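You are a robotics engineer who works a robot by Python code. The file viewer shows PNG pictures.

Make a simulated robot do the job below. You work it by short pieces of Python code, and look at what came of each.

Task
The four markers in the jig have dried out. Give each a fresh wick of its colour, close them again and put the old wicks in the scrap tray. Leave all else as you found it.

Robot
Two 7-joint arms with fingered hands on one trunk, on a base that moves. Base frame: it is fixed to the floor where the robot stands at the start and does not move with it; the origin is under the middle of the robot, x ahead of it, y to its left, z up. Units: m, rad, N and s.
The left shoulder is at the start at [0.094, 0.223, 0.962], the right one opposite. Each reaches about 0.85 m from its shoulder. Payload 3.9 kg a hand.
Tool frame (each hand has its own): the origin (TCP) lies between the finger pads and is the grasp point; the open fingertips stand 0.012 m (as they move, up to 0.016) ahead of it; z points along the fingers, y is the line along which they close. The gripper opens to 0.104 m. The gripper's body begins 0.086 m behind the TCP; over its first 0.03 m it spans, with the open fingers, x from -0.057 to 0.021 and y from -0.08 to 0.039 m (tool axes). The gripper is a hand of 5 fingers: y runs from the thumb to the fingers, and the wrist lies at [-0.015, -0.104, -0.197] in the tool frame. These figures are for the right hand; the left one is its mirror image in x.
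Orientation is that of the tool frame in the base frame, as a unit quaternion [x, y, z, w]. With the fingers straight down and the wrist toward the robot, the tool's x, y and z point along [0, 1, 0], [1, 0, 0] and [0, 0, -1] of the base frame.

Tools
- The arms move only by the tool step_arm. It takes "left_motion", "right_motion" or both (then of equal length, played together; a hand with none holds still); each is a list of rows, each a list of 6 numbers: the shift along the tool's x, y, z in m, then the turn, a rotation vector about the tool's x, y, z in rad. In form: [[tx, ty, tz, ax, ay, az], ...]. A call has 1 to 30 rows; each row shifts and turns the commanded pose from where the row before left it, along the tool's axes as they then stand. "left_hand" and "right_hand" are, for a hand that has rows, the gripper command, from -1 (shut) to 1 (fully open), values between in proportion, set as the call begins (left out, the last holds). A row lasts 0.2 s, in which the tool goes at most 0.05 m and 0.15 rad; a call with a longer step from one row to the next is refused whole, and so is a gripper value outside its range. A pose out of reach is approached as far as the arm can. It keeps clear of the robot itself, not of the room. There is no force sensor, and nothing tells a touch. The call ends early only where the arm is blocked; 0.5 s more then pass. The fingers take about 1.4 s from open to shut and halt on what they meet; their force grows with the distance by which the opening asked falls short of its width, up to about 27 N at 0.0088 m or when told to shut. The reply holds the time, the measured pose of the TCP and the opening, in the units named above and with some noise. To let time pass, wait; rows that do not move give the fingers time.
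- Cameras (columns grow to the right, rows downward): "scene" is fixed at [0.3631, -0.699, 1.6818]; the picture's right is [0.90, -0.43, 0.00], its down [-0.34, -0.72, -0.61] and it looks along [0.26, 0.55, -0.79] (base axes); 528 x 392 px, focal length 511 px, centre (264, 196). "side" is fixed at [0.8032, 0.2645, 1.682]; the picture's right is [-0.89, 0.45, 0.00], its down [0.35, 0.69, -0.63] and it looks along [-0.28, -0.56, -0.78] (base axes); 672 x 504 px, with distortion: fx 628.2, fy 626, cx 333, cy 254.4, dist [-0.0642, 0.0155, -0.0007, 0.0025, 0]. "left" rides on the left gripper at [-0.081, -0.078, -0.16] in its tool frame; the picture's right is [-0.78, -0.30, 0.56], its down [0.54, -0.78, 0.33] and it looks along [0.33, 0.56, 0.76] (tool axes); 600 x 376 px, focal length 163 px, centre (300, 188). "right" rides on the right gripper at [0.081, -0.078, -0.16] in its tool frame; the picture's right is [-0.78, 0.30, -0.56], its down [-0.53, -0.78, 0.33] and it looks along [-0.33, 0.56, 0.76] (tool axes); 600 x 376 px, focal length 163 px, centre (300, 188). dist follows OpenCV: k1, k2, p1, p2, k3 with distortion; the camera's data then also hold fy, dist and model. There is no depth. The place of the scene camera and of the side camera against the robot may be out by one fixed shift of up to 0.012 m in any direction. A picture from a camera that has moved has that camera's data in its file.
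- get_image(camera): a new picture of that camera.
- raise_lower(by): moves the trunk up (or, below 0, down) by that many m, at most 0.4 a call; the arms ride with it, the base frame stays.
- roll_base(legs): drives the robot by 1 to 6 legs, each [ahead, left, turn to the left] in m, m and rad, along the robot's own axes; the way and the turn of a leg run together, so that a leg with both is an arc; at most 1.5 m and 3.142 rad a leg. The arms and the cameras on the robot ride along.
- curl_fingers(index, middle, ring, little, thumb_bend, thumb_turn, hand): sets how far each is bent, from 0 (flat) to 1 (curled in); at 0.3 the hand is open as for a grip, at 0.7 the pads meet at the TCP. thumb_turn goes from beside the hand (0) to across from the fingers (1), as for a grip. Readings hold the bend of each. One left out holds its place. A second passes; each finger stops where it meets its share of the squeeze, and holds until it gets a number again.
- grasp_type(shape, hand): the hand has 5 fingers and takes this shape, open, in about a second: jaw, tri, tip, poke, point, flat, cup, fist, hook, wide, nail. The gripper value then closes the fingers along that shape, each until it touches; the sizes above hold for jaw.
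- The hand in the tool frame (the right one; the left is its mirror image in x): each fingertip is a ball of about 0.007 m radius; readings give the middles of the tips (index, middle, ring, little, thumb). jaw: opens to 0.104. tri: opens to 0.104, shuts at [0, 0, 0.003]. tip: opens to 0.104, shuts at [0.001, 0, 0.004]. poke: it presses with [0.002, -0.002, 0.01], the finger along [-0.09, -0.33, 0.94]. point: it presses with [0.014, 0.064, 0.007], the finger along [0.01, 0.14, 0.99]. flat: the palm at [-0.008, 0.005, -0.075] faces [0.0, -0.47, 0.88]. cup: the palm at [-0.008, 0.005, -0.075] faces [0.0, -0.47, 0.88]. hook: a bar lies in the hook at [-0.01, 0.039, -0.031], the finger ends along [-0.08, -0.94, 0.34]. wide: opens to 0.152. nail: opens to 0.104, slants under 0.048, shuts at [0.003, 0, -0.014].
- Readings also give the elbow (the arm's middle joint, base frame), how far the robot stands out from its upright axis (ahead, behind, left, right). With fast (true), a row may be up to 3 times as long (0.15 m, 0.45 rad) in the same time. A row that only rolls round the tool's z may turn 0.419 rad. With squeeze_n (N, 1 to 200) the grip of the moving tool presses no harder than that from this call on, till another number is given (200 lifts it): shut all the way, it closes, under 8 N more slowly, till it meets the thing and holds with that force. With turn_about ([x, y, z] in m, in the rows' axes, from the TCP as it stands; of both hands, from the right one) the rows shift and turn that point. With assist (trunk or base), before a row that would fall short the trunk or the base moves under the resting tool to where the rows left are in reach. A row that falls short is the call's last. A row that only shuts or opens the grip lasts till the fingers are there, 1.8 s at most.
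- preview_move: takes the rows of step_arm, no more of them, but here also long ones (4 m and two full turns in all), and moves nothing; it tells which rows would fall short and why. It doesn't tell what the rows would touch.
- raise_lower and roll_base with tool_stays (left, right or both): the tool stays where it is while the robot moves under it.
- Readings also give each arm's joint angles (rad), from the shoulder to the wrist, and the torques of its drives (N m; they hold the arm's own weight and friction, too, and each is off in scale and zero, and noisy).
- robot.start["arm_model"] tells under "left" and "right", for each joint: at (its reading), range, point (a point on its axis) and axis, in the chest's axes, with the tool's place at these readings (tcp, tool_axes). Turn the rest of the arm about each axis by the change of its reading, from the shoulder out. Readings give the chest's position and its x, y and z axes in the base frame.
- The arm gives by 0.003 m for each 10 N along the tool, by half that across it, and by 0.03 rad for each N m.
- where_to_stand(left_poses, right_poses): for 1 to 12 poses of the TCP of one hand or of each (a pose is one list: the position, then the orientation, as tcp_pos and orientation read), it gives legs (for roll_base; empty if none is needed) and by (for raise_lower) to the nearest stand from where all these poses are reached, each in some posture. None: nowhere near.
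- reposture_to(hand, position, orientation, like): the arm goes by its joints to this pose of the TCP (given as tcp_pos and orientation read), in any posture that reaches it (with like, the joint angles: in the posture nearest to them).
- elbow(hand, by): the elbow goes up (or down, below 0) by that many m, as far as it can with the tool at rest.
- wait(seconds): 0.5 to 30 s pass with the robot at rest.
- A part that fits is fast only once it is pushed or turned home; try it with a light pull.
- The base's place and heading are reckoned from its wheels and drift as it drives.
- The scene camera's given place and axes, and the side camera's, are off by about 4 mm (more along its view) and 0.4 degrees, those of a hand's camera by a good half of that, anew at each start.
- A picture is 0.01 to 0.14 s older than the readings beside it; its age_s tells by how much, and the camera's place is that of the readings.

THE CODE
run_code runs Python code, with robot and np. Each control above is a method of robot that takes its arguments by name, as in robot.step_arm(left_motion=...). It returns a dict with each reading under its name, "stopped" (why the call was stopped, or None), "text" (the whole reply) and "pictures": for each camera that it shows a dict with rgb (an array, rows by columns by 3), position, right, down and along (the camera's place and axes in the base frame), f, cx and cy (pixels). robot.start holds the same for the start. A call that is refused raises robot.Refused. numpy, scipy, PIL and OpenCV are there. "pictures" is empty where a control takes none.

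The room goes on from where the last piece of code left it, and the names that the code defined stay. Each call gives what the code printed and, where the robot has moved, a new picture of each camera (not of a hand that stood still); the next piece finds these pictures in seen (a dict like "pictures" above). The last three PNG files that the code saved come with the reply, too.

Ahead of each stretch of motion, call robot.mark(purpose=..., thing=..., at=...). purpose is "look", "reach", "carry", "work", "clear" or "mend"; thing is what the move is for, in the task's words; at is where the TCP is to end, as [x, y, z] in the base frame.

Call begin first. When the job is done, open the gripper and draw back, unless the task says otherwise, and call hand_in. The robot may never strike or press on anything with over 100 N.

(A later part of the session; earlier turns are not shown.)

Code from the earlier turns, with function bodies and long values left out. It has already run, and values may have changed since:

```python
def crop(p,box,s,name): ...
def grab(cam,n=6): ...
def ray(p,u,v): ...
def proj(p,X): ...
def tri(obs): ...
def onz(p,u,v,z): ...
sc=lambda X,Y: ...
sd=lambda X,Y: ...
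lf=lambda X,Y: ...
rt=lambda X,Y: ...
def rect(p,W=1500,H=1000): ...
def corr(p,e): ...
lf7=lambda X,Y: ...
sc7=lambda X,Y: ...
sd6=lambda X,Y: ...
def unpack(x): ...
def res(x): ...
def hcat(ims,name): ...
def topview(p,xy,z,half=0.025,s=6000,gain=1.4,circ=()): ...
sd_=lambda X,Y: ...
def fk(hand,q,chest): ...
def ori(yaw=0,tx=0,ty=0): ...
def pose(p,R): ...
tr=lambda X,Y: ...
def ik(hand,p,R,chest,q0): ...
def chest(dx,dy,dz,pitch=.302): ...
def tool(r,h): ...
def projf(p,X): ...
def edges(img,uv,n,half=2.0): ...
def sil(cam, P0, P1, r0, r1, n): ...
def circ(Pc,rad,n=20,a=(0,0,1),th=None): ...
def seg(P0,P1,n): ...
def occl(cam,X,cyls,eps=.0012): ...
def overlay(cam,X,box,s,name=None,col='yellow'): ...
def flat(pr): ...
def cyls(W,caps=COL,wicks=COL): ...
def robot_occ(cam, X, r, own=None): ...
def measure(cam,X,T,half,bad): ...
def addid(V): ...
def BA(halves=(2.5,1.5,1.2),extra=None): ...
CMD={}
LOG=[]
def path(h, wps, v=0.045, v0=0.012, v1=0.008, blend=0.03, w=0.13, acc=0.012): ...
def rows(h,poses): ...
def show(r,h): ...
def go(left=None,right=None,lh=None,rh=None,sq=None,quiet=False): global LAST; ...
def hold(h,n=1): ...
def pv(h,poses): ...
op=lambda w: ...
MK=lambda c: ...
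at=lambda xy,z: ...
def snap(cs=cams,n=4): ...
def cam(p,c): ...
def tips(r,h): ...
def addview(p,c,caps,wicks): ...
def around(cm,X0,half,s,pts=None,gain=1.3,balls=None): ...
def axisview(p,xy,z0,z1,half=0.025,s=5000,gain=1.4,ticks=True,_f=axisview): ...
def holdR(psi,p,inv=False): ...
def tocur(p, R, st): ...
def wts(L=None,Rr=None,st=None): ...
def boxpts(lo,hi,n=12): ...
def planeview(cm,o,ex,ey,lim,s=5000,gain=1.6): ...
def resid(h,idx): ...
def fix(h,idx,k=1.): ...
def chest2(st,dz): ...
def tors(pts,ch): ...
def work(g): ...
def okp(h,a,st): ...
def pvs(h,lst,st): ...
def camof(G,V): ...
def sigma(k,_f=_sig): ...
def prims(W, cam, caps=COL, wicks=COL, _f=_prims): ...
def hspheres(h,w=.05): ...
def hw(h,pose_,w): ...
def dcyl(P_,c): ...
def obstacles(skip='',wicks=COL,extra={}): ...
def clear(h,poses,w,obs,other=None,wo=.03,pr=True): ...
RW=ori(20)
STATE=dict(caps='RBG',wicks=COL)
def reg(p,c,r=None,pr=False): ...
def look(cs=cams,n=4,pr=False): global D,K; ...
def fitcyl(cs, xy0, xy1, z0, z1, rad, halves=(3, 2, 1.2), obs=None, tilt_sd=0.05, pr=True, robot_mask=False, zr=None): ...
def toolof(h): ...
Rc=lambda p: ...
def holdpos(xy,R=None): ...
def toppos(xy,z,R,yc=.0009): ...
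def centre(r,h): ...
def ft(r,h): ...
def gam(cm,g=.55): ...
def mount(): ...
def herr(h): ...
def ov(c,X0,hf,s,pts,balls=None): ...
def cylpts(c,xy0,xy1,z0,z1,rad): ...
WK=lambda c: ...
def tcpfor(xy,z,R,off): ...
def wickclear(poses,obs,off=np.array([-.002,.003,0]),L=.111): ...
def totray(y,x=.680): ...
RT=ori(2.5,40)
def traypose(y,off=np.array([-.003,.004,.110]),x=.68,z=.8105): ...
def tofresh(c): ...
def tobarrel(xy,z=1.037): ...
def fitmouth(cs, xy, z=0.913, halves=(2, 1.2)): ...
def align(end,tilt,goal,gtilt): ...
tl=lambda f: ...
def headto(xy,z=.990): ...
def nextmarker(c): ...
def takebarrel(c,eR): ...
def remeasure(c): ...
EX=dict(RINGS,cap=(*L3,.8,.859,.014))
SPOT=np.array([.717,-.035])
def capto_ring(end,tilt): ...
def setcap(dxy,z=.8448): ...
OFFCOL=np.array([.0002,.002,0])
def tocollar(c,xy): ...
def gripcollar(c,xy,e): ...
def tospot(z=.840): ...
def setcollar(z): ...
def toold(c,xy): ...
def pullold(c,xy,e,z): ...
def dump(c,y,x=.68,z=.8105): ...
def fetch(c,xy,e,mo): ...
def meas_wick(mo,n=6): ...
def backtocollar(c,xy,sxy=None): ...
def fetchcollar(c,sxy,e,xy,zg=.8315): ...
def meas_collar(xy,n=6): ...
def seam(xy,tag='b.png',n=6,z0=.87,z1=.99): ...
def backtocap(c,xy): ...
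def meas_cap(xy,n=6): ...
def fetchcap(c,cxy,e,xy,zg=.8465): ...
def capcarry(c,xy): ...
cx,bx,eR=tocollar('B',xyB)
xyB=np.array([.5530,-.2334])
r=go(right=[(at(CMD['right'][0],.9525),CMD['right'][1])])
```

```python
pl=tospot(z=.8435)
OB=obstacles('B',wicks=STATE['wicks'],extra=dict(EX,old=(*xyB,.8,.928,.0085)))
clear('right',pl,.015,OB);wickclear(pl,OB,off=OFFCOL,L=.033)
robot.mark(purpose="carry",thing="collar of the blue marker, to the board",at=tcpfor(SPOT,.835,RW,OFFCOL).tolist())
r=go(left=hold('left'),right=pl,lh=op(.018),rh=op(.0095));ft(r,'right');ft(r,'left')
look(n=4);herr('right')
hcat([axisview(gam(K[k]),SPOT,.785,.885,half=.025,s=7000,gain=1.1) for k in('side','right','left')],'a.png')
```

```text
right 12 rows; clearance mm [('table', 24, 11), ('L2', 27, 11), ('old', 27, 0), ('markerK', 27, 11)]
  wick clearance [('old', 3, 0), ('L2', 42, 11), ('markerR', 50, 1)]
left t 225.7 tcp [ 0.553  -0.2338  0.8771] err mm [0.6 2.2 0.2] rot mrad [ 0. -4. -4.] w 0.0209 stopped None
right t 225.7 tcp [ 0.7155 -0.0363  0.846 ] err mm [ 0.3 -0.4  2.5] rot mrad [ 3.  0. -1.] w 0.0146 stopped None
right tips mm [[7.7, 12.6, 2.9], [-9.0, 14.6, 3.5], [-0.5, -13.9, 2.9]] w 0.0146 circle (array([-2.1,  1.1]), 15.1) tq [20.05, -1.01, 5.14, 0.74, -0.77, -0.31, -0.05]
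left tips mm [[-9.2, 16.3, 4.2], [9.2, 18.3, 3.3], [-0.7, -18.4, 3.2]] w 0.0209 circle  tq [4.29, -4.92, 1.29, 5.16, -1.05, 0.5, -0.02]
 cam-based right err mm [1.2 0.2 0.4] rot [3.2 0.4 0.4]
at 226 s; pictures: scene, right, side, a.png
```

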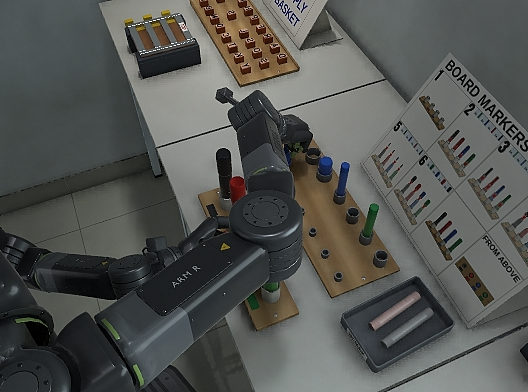

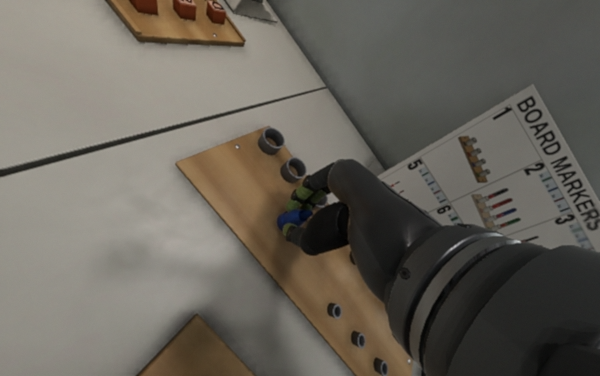

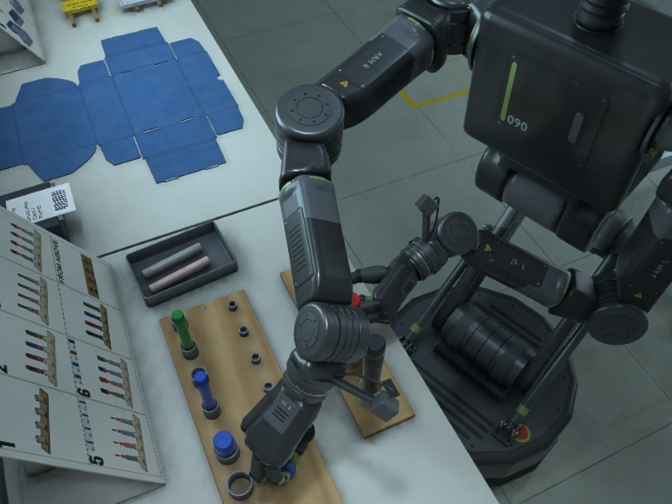

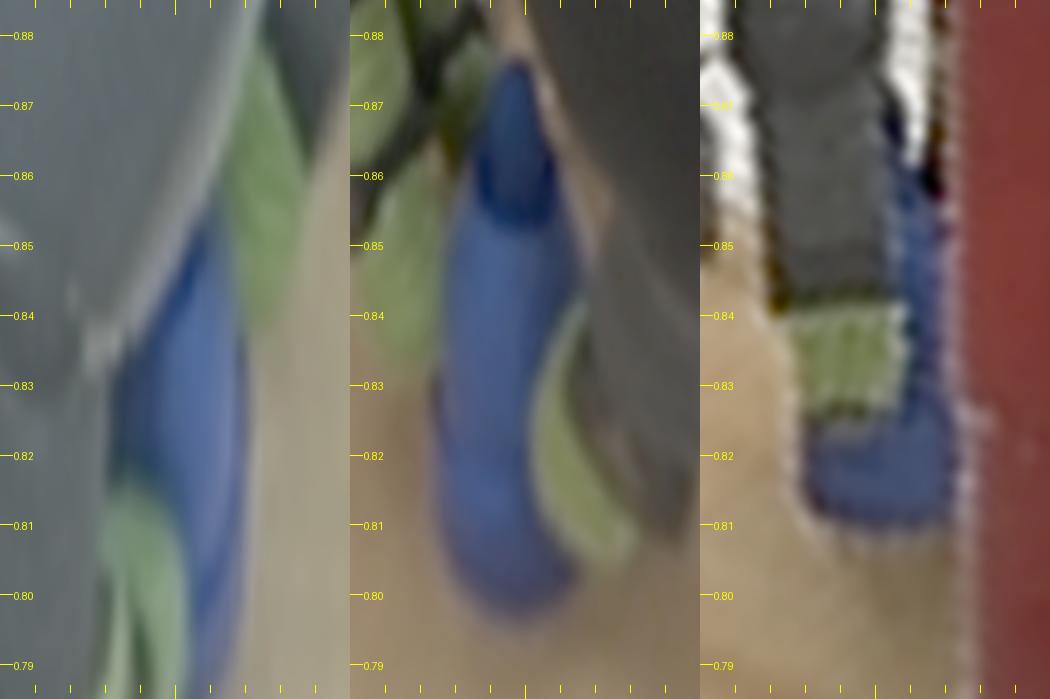

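```python
setcollar(.8338)
bx,wx,eR=toold('B',xyB+[.0006,-.0003])
```

```text
right t 226.7 tcp [ 0.7149 -0.0351  0.8353] err mm [-0.3  0.8  1.5] rot mrad [ 3.  0. -1.] w 0.0146 stopped None
right tips mm [[7.7, 12.6, 2.9], [-8.9, 13.9, 3.8], [-0.5, -13.9, 2.9]] w 0.0146 circle (array([-1.6,  0.9]), 14.9) tq [18.57, -1.29, 4.41, 0.4, -0.83, -0.32, 0.01]
right t 228.4 tcp [ 0.7161 -0.0359  0.8337] err mm [ 0.9 -0.  -0.1] rot mrad [ 3.  0. -1.] w 0.0348 stopped None
right 13 rows; clearance mm [('old', 11, 12), ('markerG', 22, 12), ('L2', 22, 0), ('table', 27, 0)]
right t 232.4 tcp [ 0.5499 -0.2336  0.9478] err mm [-0.4  0.8 -0.2] rot mrad [ 3.  0. -1.] w 0.0348 stopped None
 cam-based right err mm [-0.   0.7 -1.1] rot [2.8 1.3 0.2]
axis z0.882 [ 0.5549 -0.2339] z0.901 [ 0.5549 -0.2337] r 0.0125 tilt mrad [-4.  7.] sd [0.2 0.2 0.2 0.2] {'left': (24, 0.11), 'right': (19, 0.18), 'side': (23, 0.16)}
axis z0.917 [ 0.5544 -0.2334] z0.926 [ 0.5544 -0.2334] r 0.0084 tilt mrad [-1. -3.] sd [0.5 0.2 0.5 0.2] {'left': (15, 0.05), 'right': (21, 0.38)}
at 232 s; pictures: scene, right, side, b.png
```

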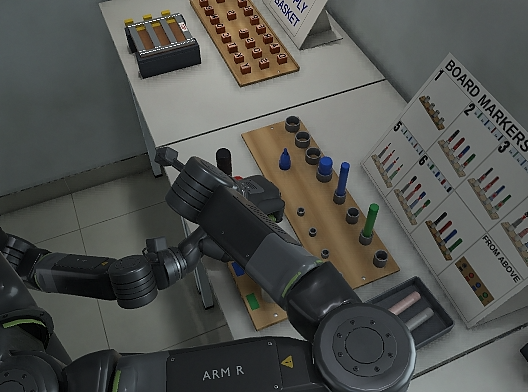

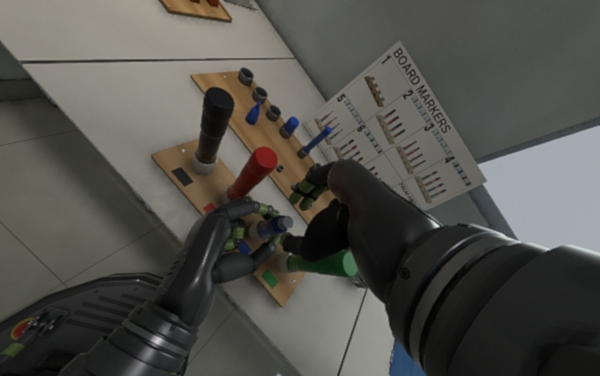

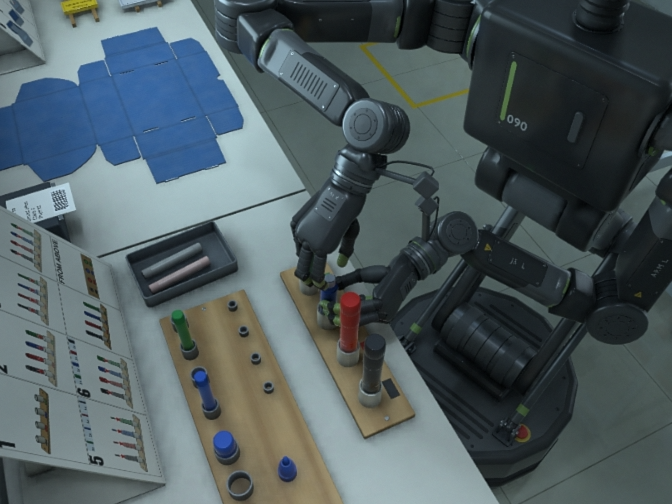

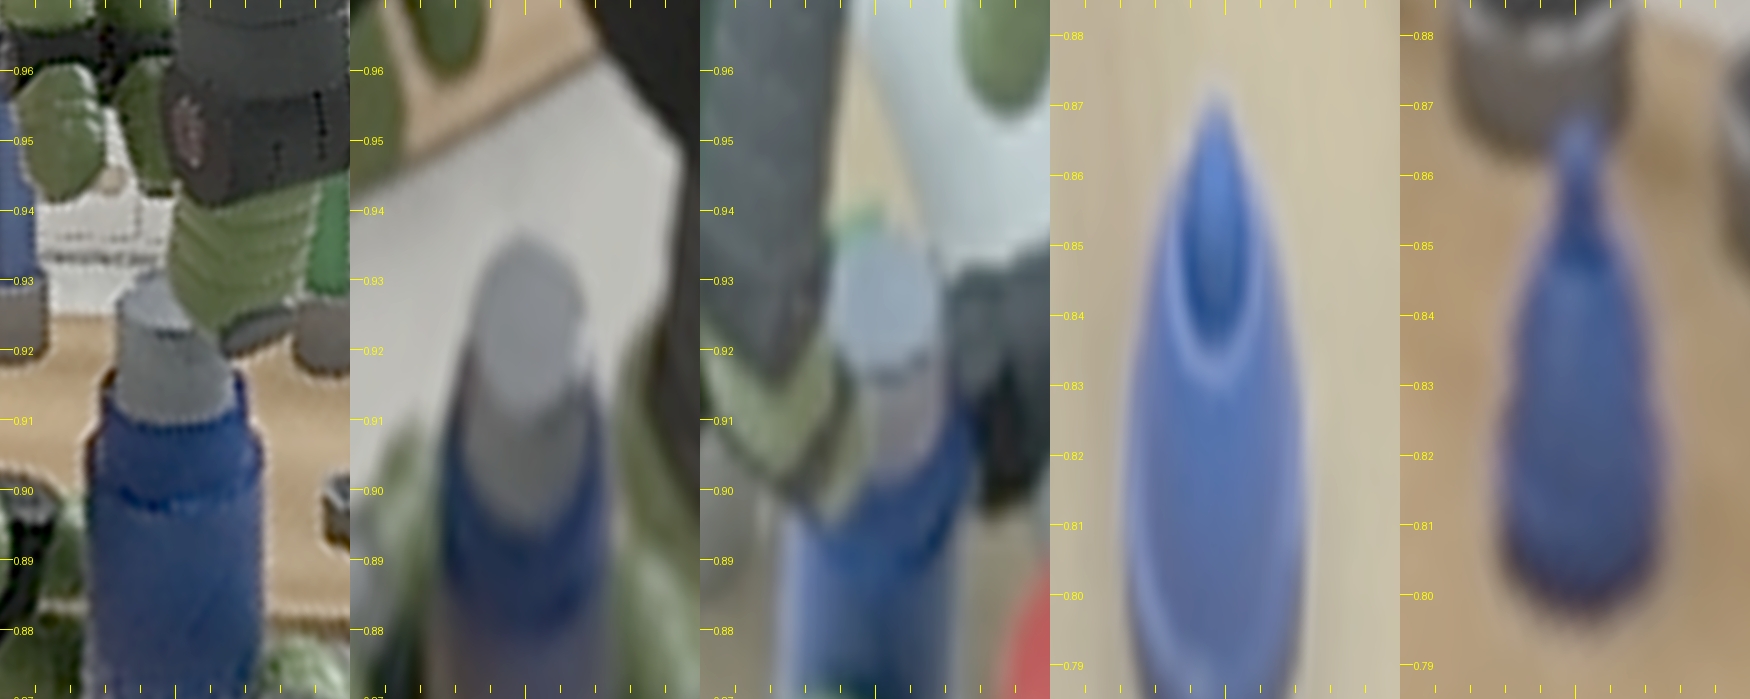

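```python
offE,mo=pullold('B',np.array([.5540,-.2335]),eR,.9249)
```

```text
right t 233.3 tcp [ 0.5521 -0.2342  0.9258] err mm [ 1.3  0.6 -0.2] rot mrad [ 3.  0. -1.] w 0.0348 stopped None
right t 234.9 tcp [ 0.5523 -0.2345  0.926 ] err mm [ 1.5  0.3 -0. ] rot mrad [ 4. -5.  1.] w 0.0128 stopped None
right tips mm [[8.9, 12.0, 3.2], [-9.6, 14.2, 4.0], [0.0, -11.6, 2.6]] w 0.0128 circle (array([-1.6,  2.5]), 14.2) tq [13.87, -1.78, 5.68, 1.04, -0.81, -0.18, 0.08]
right t 237.2 tcp [ 0.551  -0.235   1.0449] err mm [ 0.2 -0.2 -0.1] rot mrad [ 3.  0. -1.] w 0.0127 stopped None
right tips mm [[8.7, 11.6, 4.0], [-8.7, 12.2, 2.6], [0.7, -12.3, 1.5]] w 0.0127 circle (array([-0.4,  1.3]), 13.7) tq [14.02, -1.98, 5.77, -0.71, -1.0, -0.09, -0.05]
 cam-based right err mm [0.4 0.2 0.2] rot [4.5 0.7 0.2]
axis z0.945 [ 0.5529 -0.235 ] z1.015 [ 0.5534 -0.2324] r 0.0078 tilt mrad [ 7. 37.] sd [0.4 0.2 0.6 0.2] {'left': (22, 0.17), 'right': (24, 0.12), 'side': (24, 0.26)}
mouth [ 0.5534 -0.2333  0.9151] tilt mrad [-27.   7.] sd [ 0.3  0.2  0.2 13.8  8. ] {'left': (41, 0.28), 'side': (24, 0.27), 'right': (12, 0.42)}
end in tool [-0.0017  0.0012  0.11  ]
at 237 s; pictures: scene, right, side, b.png
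```

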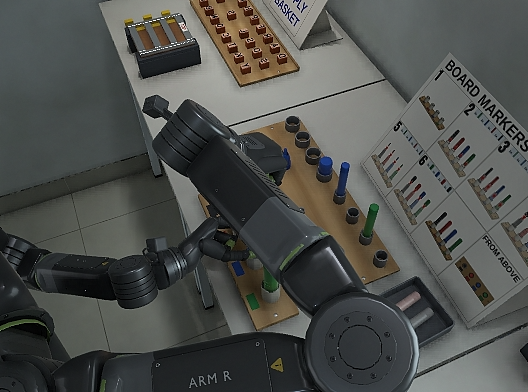

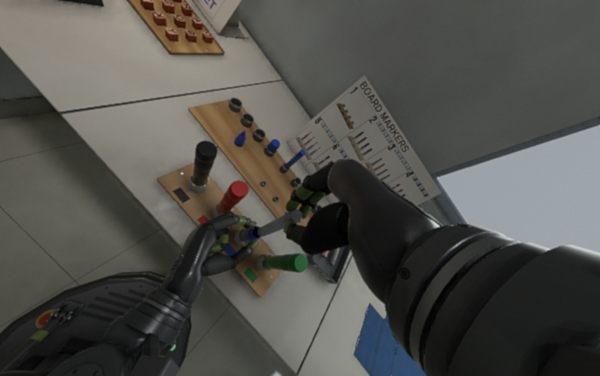

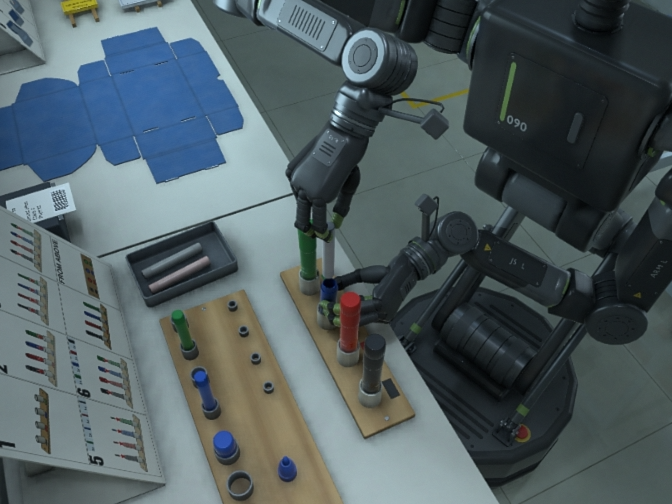

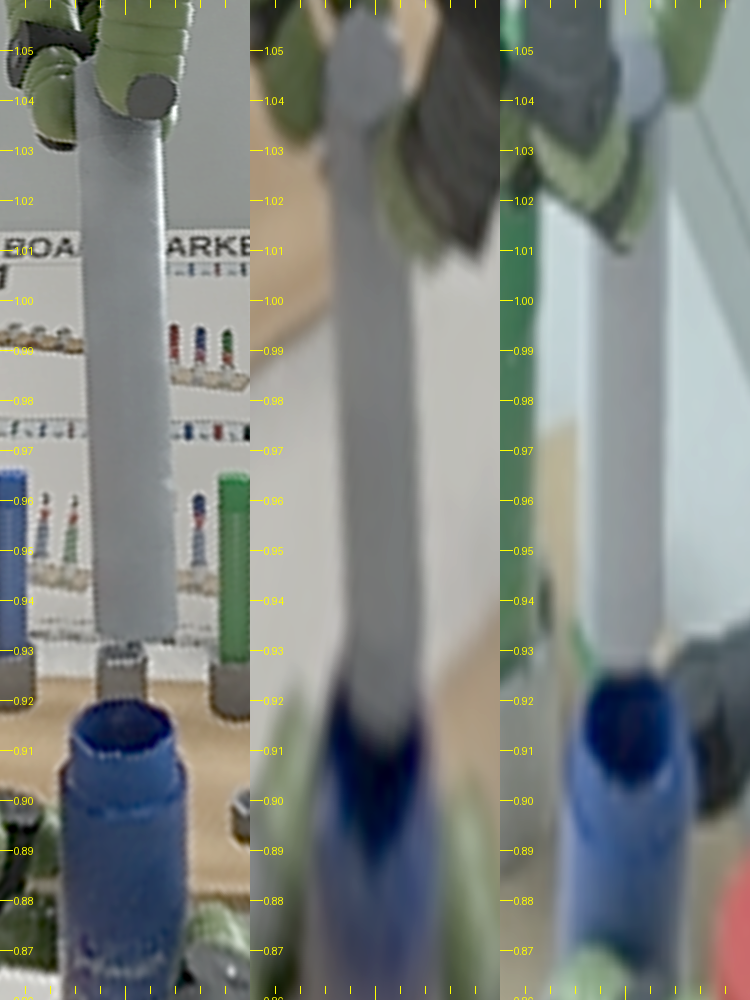

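```python
from PIL import Image,ImageDraw
import cv2
def topview(cm,x0,x1,y0,y1,z,s=4000,gain=1.3):
    xs=np.arange(x0,x1,1/s);ys=np.arange(y1,y0,-1/s);X,Y=np.meshgrid(xs,ys)
    uv=projf(cm,np.stack([X.ravel(),Y.ravel(),np.full(X.size,z)],1)).reshape(*X.shape,2).astype(np.float32)
    im=cv2.remap(np.clip(cm['rgb'].astype(np.float32)*gain,0,255).astype(np.uint8),uv[...,0],uv[...,1],cv2.INTER_CUBIC)
    im=Image.fromarray(im);d=ImageDraw.Draw(im)
    for y in np.arange(np.ceil(y0*100)/100,y1,.01): d.line([(0,(y1-y)*s),(10,(y1-y)*s)],fill='yellow');d.text((12,(y1-y)*s-5),'%.2f'%y,fill='yellow')
    for x in np.arange(np.ceil(x0*50)/50,x1,.02): d.line([((x-x0)*s,0),((x-x0)*s,10)],fill='yellow');d.text(((x-x0)*s-10,12),'%.2f'%x,fill='yellow')
    return im
topview(gam(K['side'],.7),.62,.85,-.54,-.37,.809,gain=1.1).save('a.png')
print(RT,offE)
```

```text
[[-0.0436  0.7653 -0.6422]
 [ 0.999   0.0334 -0.028 ]
 [ 0.     -0.6428 -0.766 ]] [-0.0017  0.0012  0.11  ]
at 237 s; pictures: a.png
```

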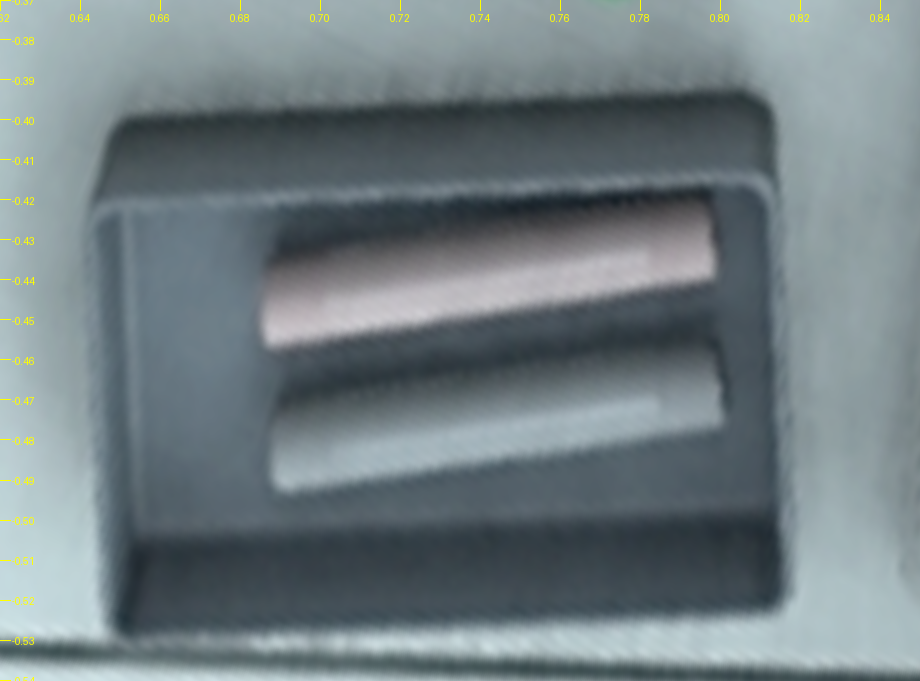

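```python
wx,eR=dump('B',-.4625)
```

```text
right 14 rows; clearance mm [('table', 69, 13), ('markerG', 81, 0), ('markerR', 84, 0), ('old', 117, 0)]
  wick clearance [('old', 16, 0), ('markerG', 49, 0), ('markerR', 60, 0)]
right t 240.9 tcp [ 0.7505 -0.4583  0.8941] err mm [ 0.9  1.7 -1.4] rot mrad [ 5.  0. -5.] w 0.0125 stopped None
right tips mm [[8.7, 11.6, 4.0], [-8.7, 12.2, 2.6], [0.7, -12.3, 1.5]] w 0.0125 circle (array([-0.4,  1.3]), 13.7) tq [18.55, -0.07, 4.64, 0.8, 0.02, -0.04, 0.03]
right t 242.7 tcp [ 0.7482 -0.4608  0.8941] err mm [-1.4 -0.8 -1.4] rot mrad [ 5.  0. -5.] w 0.0365 stopped None
right 12 rows; clearance mm [('wickB', 14, 11), ('wickG', 38, 6), ('table', 77, 0), ('cap', 78, 11)]
right t 245.5 tcp [ 0.7763 -0.1685  0.9372] err mm [-0.5  1.6  0.2] rot mrad [2. 3. 1.] w 0.0365 stopped None
 cam-based right err mm [ 0.5  0.8 -0.4] rot [3.9 4.2 0.4]
axis z0.850 [ 0.7793 -0.1693] z0.910 [ 0.7792 -0.1694] r 0.0079 tilt mrad [-2. -3.] sd [0.2 0.3 0.3 0.3] {'scene': (0, None), 'side': (17, 0.14), 'left': (24, 0.08), 'right': (18, 0.35)}
model [ 0.7801 -0.1694]
at 246 s; pictures: scene, right, side, a.png
```

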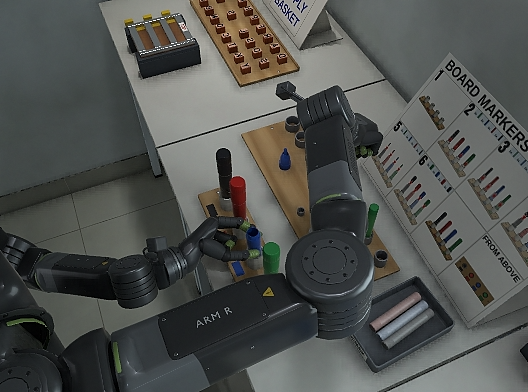

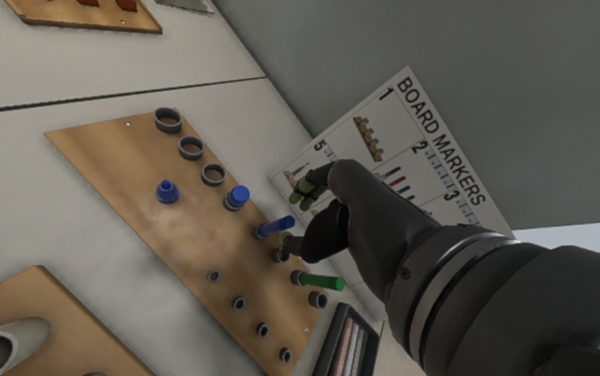

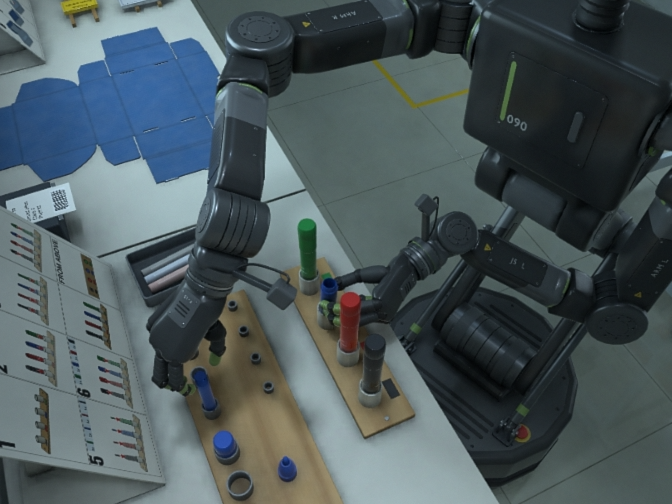

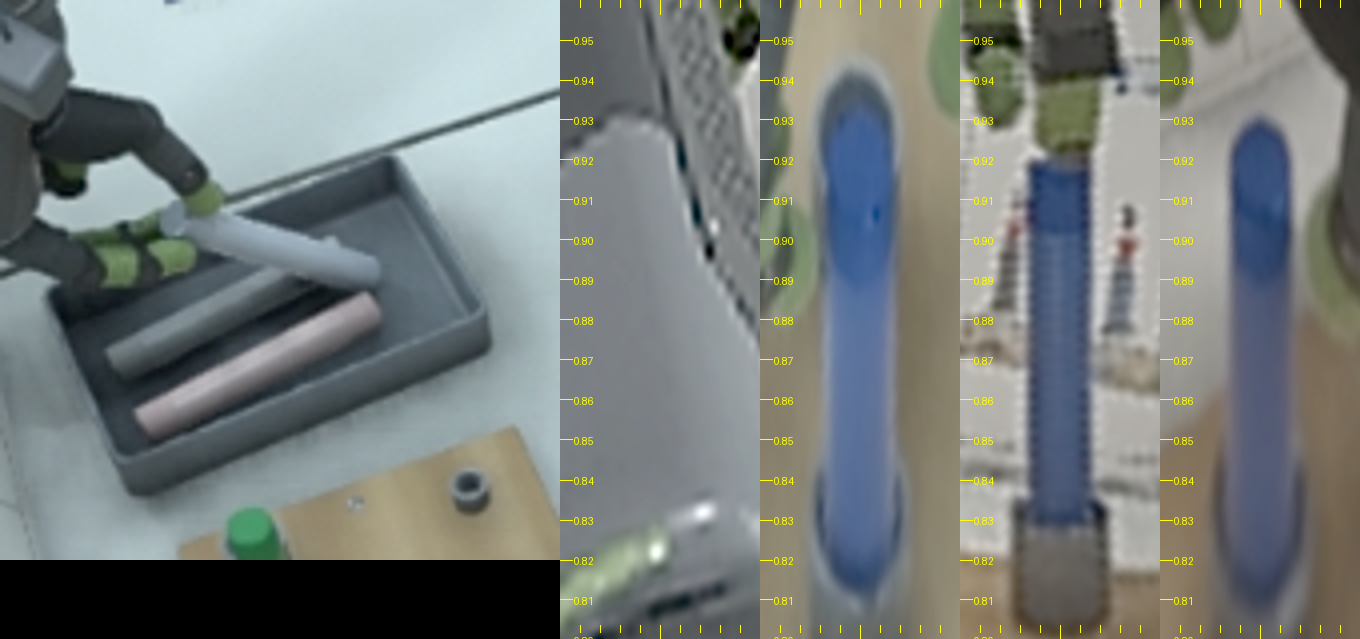

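```python
mo,wx,ze=fetch('B',np.array([.7795,-.1694]),eR,mo)
```

```text
right t 246.3 tcp [ 0.7765 -0.1715  0.9164] err mm [ 0.8 -0.6  0.2] rot mrad [2. 3. 1.] w 0.0365 stopped None
right t 247.6 tcp [ 0.7764 -0.1715  0.9166] err mm [ 0.7 -0.6  0.4] rot mrad [2. 3. 1.] w 0.0132 stopped None
right tips mm [[7.8, 10.8, 3.0], [-9.1, 12.6, 3.1], [1.3, -11.5, 2.3]] w 0.0132 circle (array([-1.7,  1.5]), 13.3) tq [19.78, -0.87, 6.09, 0.37, -0.75, -0.45, 0.0]
right 12 rows; clearance mm [('wickG', 69, 0), ('cap', 70, 0), ('markerR', 73, 11), ('markerG', 78, 11)]
  wick clearance [('old', 9, 11), ('L3', 46, 0), ('cap', 50, 0)]
right t 250.6 tcp [ 0.5482 -0.2342  1.0388] err mm [-1.9 -0.3  1.7] rot mrad [4. 2. 1.] w 0.0123 stopped None
right tips mm [[7.8, 10.8, 3.0], [-9.1, 12.0, 4.8], [0.4, -13.7, 2.1]] w 0.0123 circle (array([-1.4,  0.2]), 14.0) tq [13.0, -2.4, 5.4, -0.65, -1.13, -0.16, 0.0]
 cam-based right err mm [-0.8 -0.1  1. ] rot [ 5.   3.4 -0.7]
mouth [ 0.5532 -0.2334  0.9147] tilt mrad [-28.   1.] sd [ 0.3  0.2  0.2 14.   7.7] {'left': (42, 0.28), 'side': (24, 0.27), 'right': (11, 0.15)}
axis z0.936 [ 0.5511 -0.233 ] z1.011 [ 0.5521 -0.2328] r 0.0080 tilt mrad [13.  2.] sd [0.3 0.2 0.5 0.2] {'left': (24, 0.24), 'right': (24, 0.12), 'side': (24, 0.06)}
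end z~0.9281 off mm [-2.2  0.4]
at 251 s; pictures: scene, right, side, b.png
```

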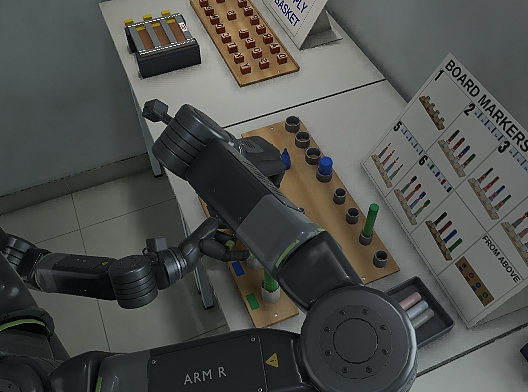

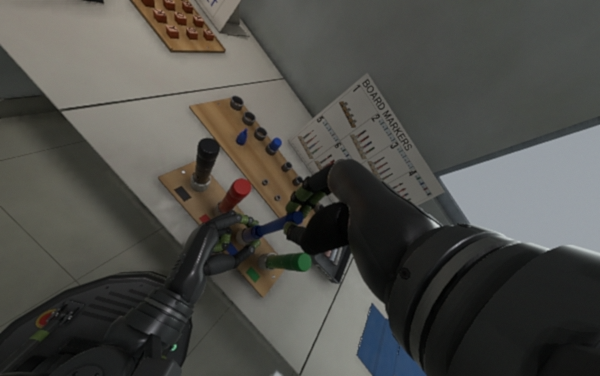

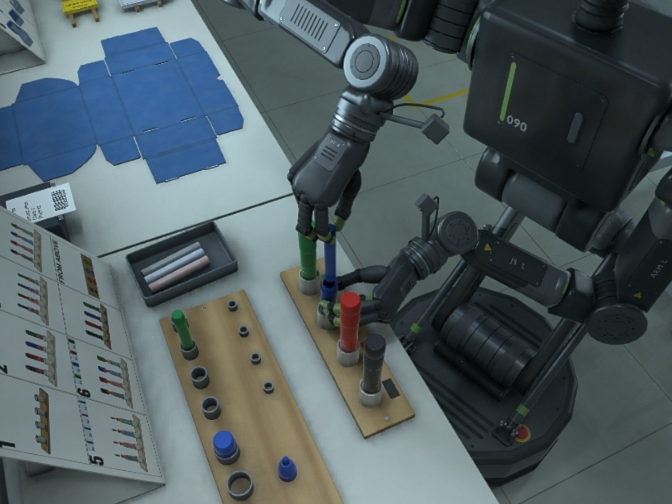

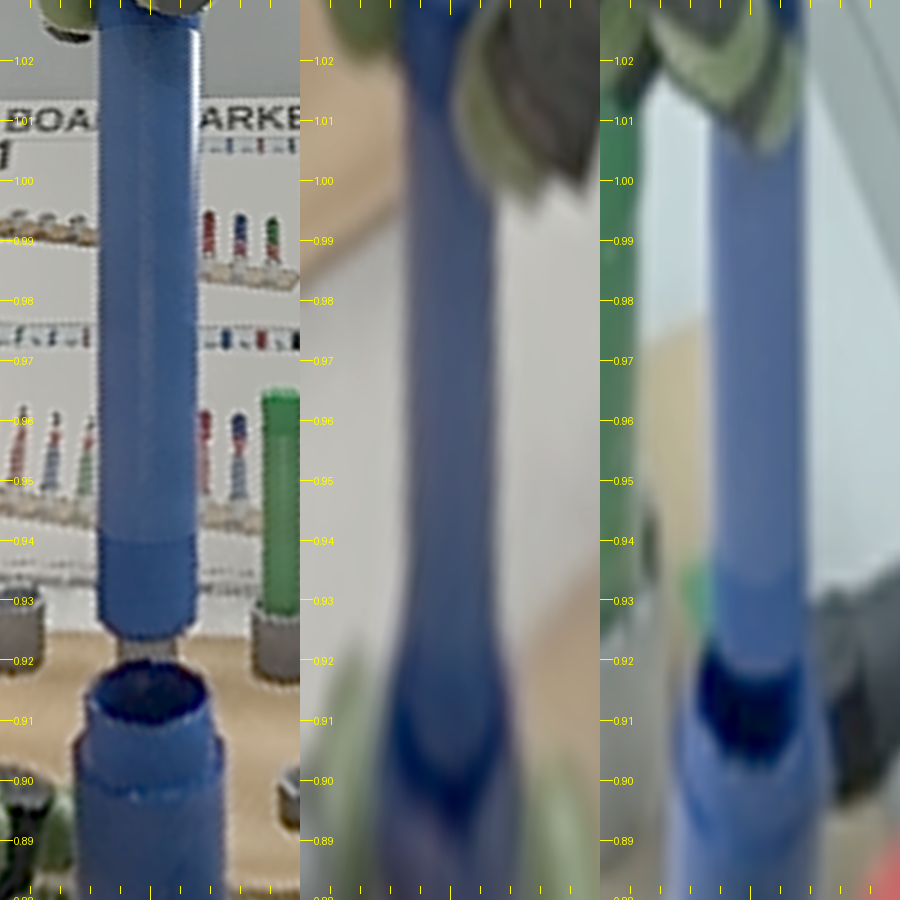

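```python
BT=np.array([-.010,0.])
pa=align(at(wx(ze),ze),tl(wx),at(mo[:2]-[.0005,0],mo[2]+.0055),BT);print(pa[0],CMD['right'][0])
r=go(right=path('right',[pa],v=.004,v0=.004,v1=.004));ft(r,'right')
mo,wx,ze=meas_wick(mo)
```

```text
[ 0.5493 -0.2345  1.0291] [ 0.5501 -0.2339  1.0371]
right t 252.2 tcp [ 0.5485 -0.2349  1.0299] err mm [-0.8 -0.4  0.8] rot mrad [ 4. -3. -1.] w 0.0122 stopped None
right tips mm [[8.9, 11.2, 4.6], [-9.9, 12.3, 3.3], [0.1, -12.8, 1.6]] w 0.0122 circle (array([-1.1,  1.3]), 14.1) tq [13.44, -2.74, 5.68, -0.72, -1.19, -0.13, 0.04]
 cam-based right err mm [-0.2 -0.7 -0.1] rot [ 4.4 -3.1 -0.1]
mouth [ 0.5533 -0.2332  0.9145] tilt mrad [-30.   6.] sd [ 0.3  0.2  0.2 14.1  7.9] {'left': (37, 0.33), 'side': (24, 0.3), 'right': (9, 0.44)}
axis z0.927 [ 0.5534 -0.2342] z1.002 [ 0.5529 -0.2338] r 0.0081 tilt mrad [-7.  5.] sd [0.4 0.2 0.6 0.2] {'left': (23, 0.15), 'right': (24, 0.22), 'side': (24, 0.11)}
end z~0.9190 off mm [ 0.1 -1.1]
at 252 s; pictures: scene, right, side, b.png
```

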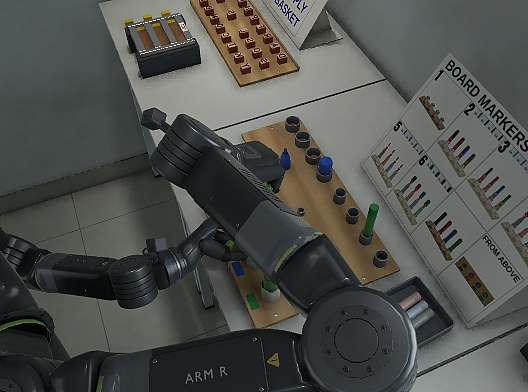

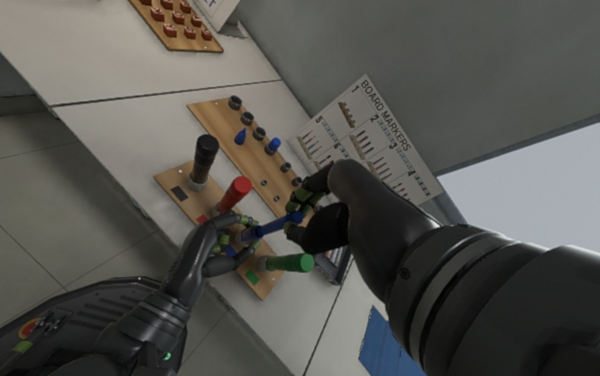

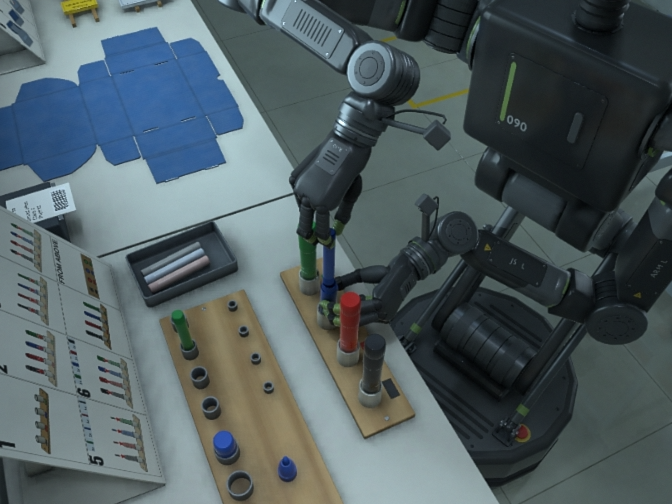

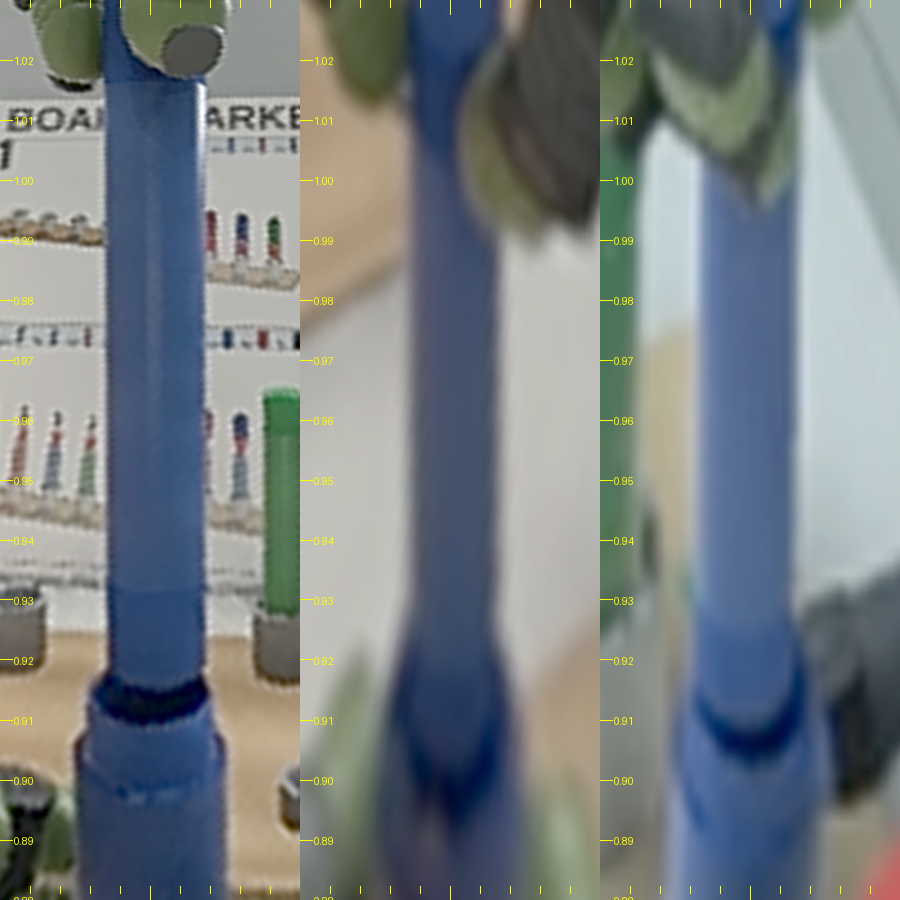

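```python
p0=CMD['right'][0]+np.array([-.0001,.0009,0])
r=go(right=path('right',[(p0-[0,0,.0012],None),(p0-[0,0,.023],None)],v=.005,v0=.001,v1=.005,blend=.0005,acc=.0015));ft(r,'right')
look(['left','right','side'],n=3);herr('right')
hcat([axisview(gam(K[k]),mo[:2],.88,1.03,half=.025,s=6000,gain=1.1) for k in('left','right','side')],'b.png')
```

```text
right t 253.8 tcp [ 0.5491 -0.2333  1.0214] err mm [-0.1  0.3 15.3] rot mrad [ 14. -17.  -2.] w 0.0149 stopped None
right tips mm [[8.4, 8.9, 1.6], [-8.4, 11.6, 1.5], [0.7, -12.0, 1.5]] w 0.0149 circle (array([-1.5,  0.7]), 12.9) tq [3.35, -3.32, -2.42, 0.79, 2.72, 0.03, -0.2]
 cam-based right err mm [ 0.1  0.7 14.3] rot [ 13.2 -17.6  -1.4]
at 254 s; pictures: scene, right, side, b.png
```

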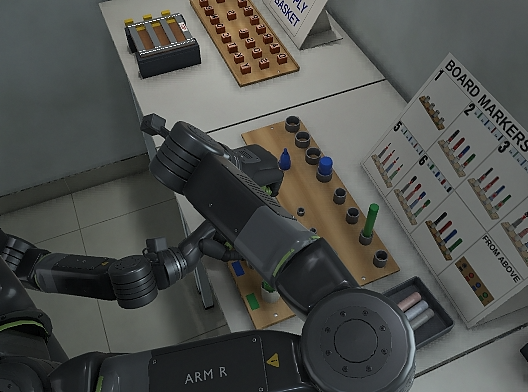

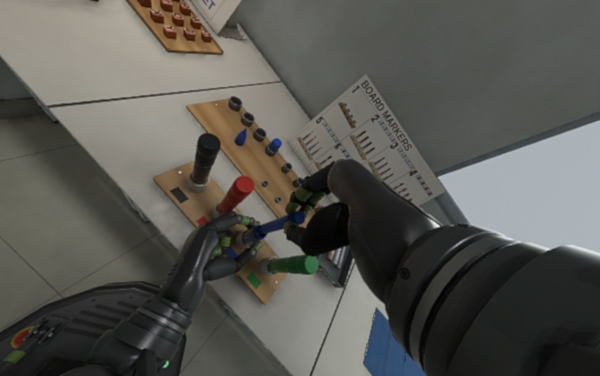

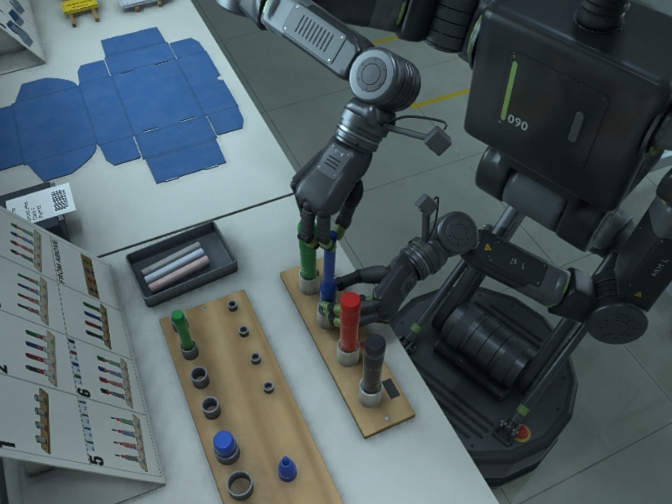

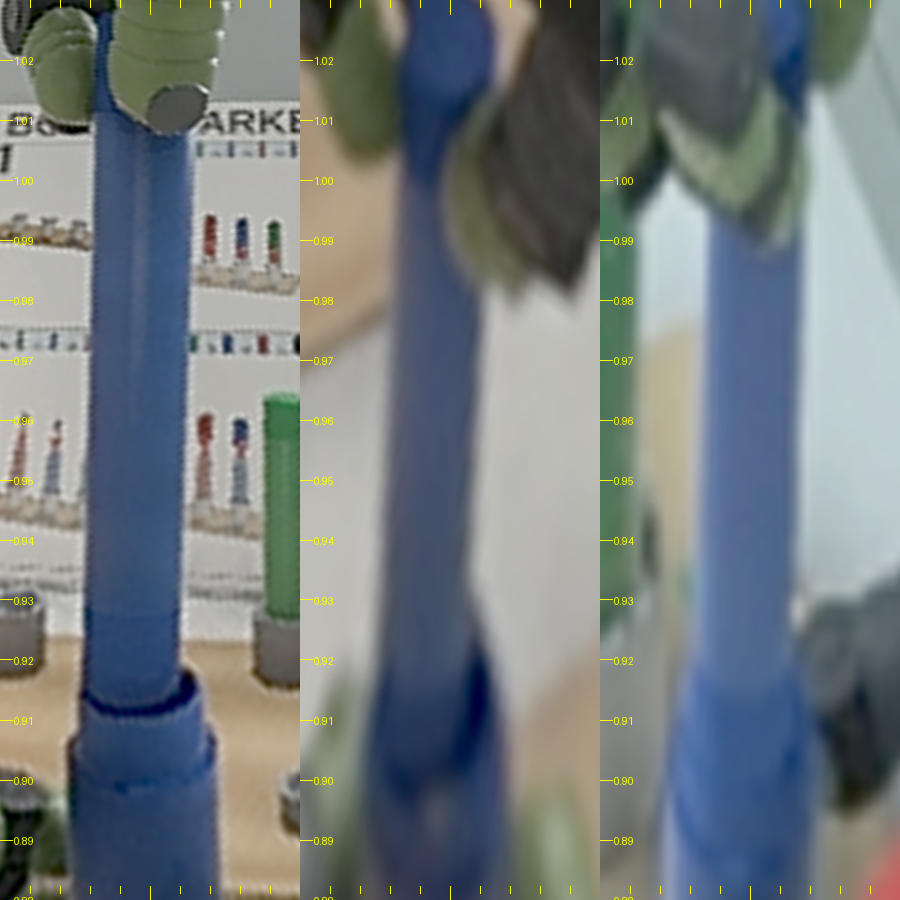

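```python
robot.mark(purpose="mend",thing="fresh blue wick, caught on the barrel's rim",at=at(CMD['right'][0],1.025).tolist())
r=go(right=path('right',[(at(CMD['right'][0],1.0255),None)],v=.005,v0=.005,v1=.002,acc=.002));ft(r,'right')
mo,wx,ze=meas_wick(mo)
```

```text
right t 255.4 tcp [ 0.5495 -0.2341  1.0237] err mm [ 0.3 -0.5 -1.8] rot mrad [ 2. -2. -1.] w 0.0121 stopped None
right tips mm [[8.1, 10.8, 3.6], [-9.6, 12.4, 3.1], [-0.5, -12.1, 1.3]] w 0.0121 circle (array([-1.7,  1.4]), 13.6) tq [13.1, -2.11, 5.66, -0.56, -1.16, -0.13, 0.01]
 cam-based right err mm [-0.2 -0.6  0.3] rot [ 2.7 -3.5  0.3]
mouth [ 0.5537 -0.2336  0.9137] tilt mrad [-12.   2.] sd [ 0.5  0.2  0.4 18.2  8.8] {'left': (36, 0.3), 'side': (15, 0.6), 'right': (11, 0.25)}
axis z0.924 [ 0.5546 -0.2299] z0.999 [ 0.5526 -0.2332] r 0.0080 tilt mrad [-26. -44.] sd [0.4 0.2 0.6 0.2] {'left': (24, 0.15), 'right': (23, 0.09), 'side': (23, 0.16)}
end z~0.9158 off mm [1.1 4. ]
at 255 s; pictures: scene, right, side, b.png
```

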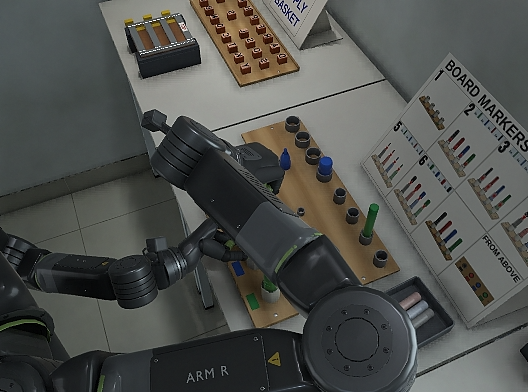

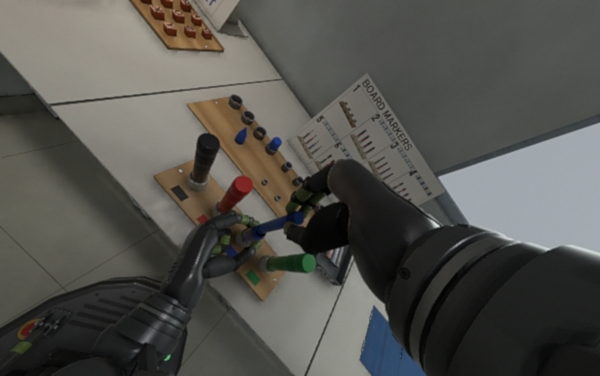

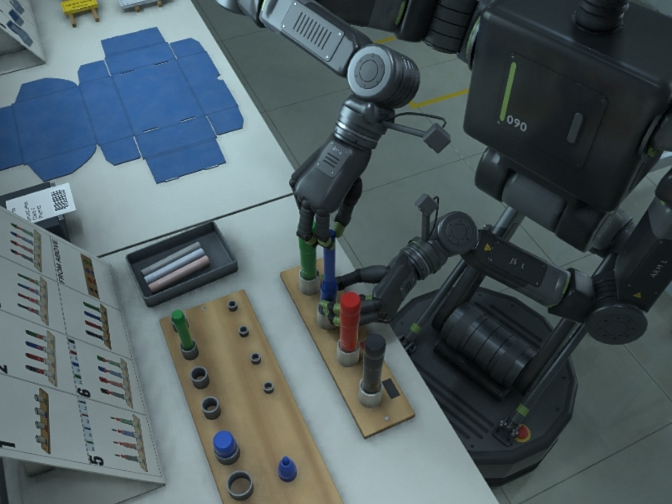

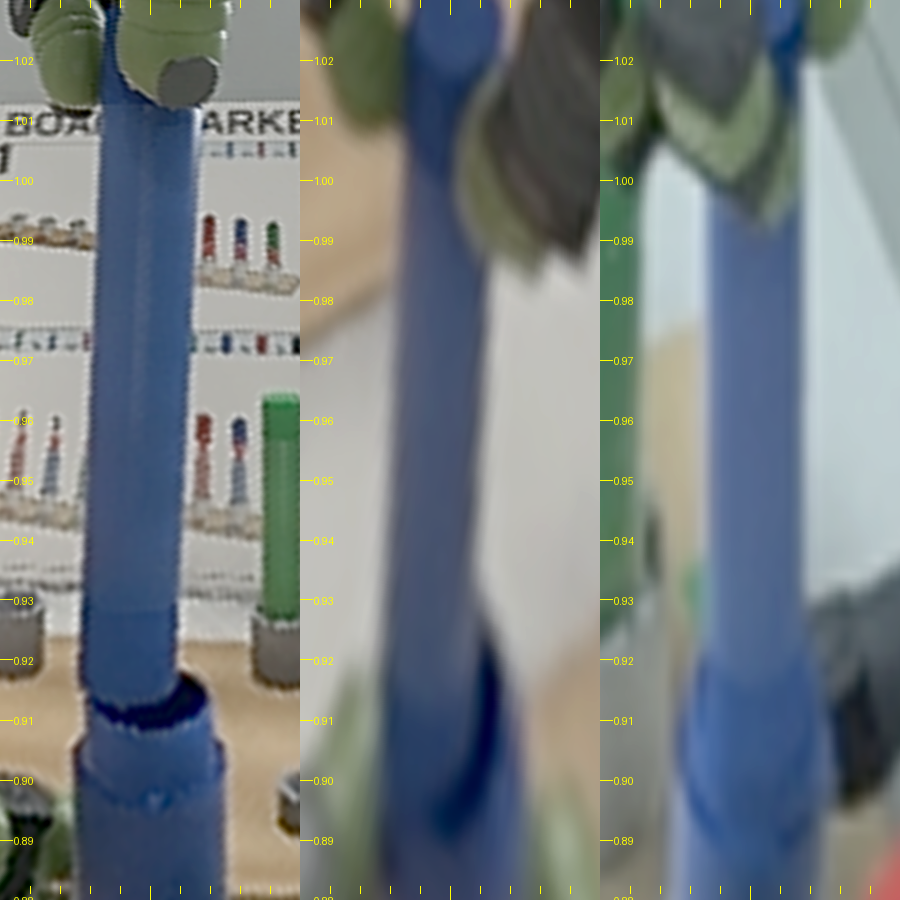

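```python
ze=.9162
pa=align(at(wx(ze),ze),tl(wx),at([.5534,-.2334],.9175),BT);print(pa[0],CMD['right'][0])
r=go(right=path('right',[pa],v=.002,v0=.0015,v1=.001,w=.03));ft(r,'right')
mo,wx,ze=meas_wick(np.r_[.5534,-.2334,.914,0,0])
```

```text
[ 0.5496 -0.2327  1.0269] [ 0.5492 -0.2336  1.0255]
right t 256.3 tcp [ 0.548  -0.234   1.0273] err mm [-1.6 -1.3  0.4] rot mrad [12.  4. -1.] w 0.0111 stopped None
right tips mm [[8.7, 9.4, 3.8], [-9.1, 12.1, 4.4], [0.0, -12.8, 3.3]] w 0.0111 circle (array([-1.7,  0.7]), 13.6) tq [13.86, -1.36, 5.72, -0.42, -1.2, -0.12, 0.04]
 cam-based right err mm [-0.1 -0.7 -0.1] rot [10.9  3.1  0.1]
mouth [ 0.553  -0.2336  0.9139] tilt mrad [-21.  -2.] sd [ 0.3  0.2  0.2 15.3  8.1] {'left': (35, 0.35), 'side': (25, 0.59), 'right': (5, 0.9)}
axis z0.925 [ 0.5513 -0.2338] z1.000 [ 0.5524 -0.2331] r 0.0080 tilt mrad [14.  8.] sd [0.4 0.2 0.5 0.2] {'left': (24, 0.11), 'right': (24, 0.16), 'side': (24, 0.11)}
end z~0.9168 off mm [-1.8 -0.2]
at 256 s; pictures: scene, side, b.png
```

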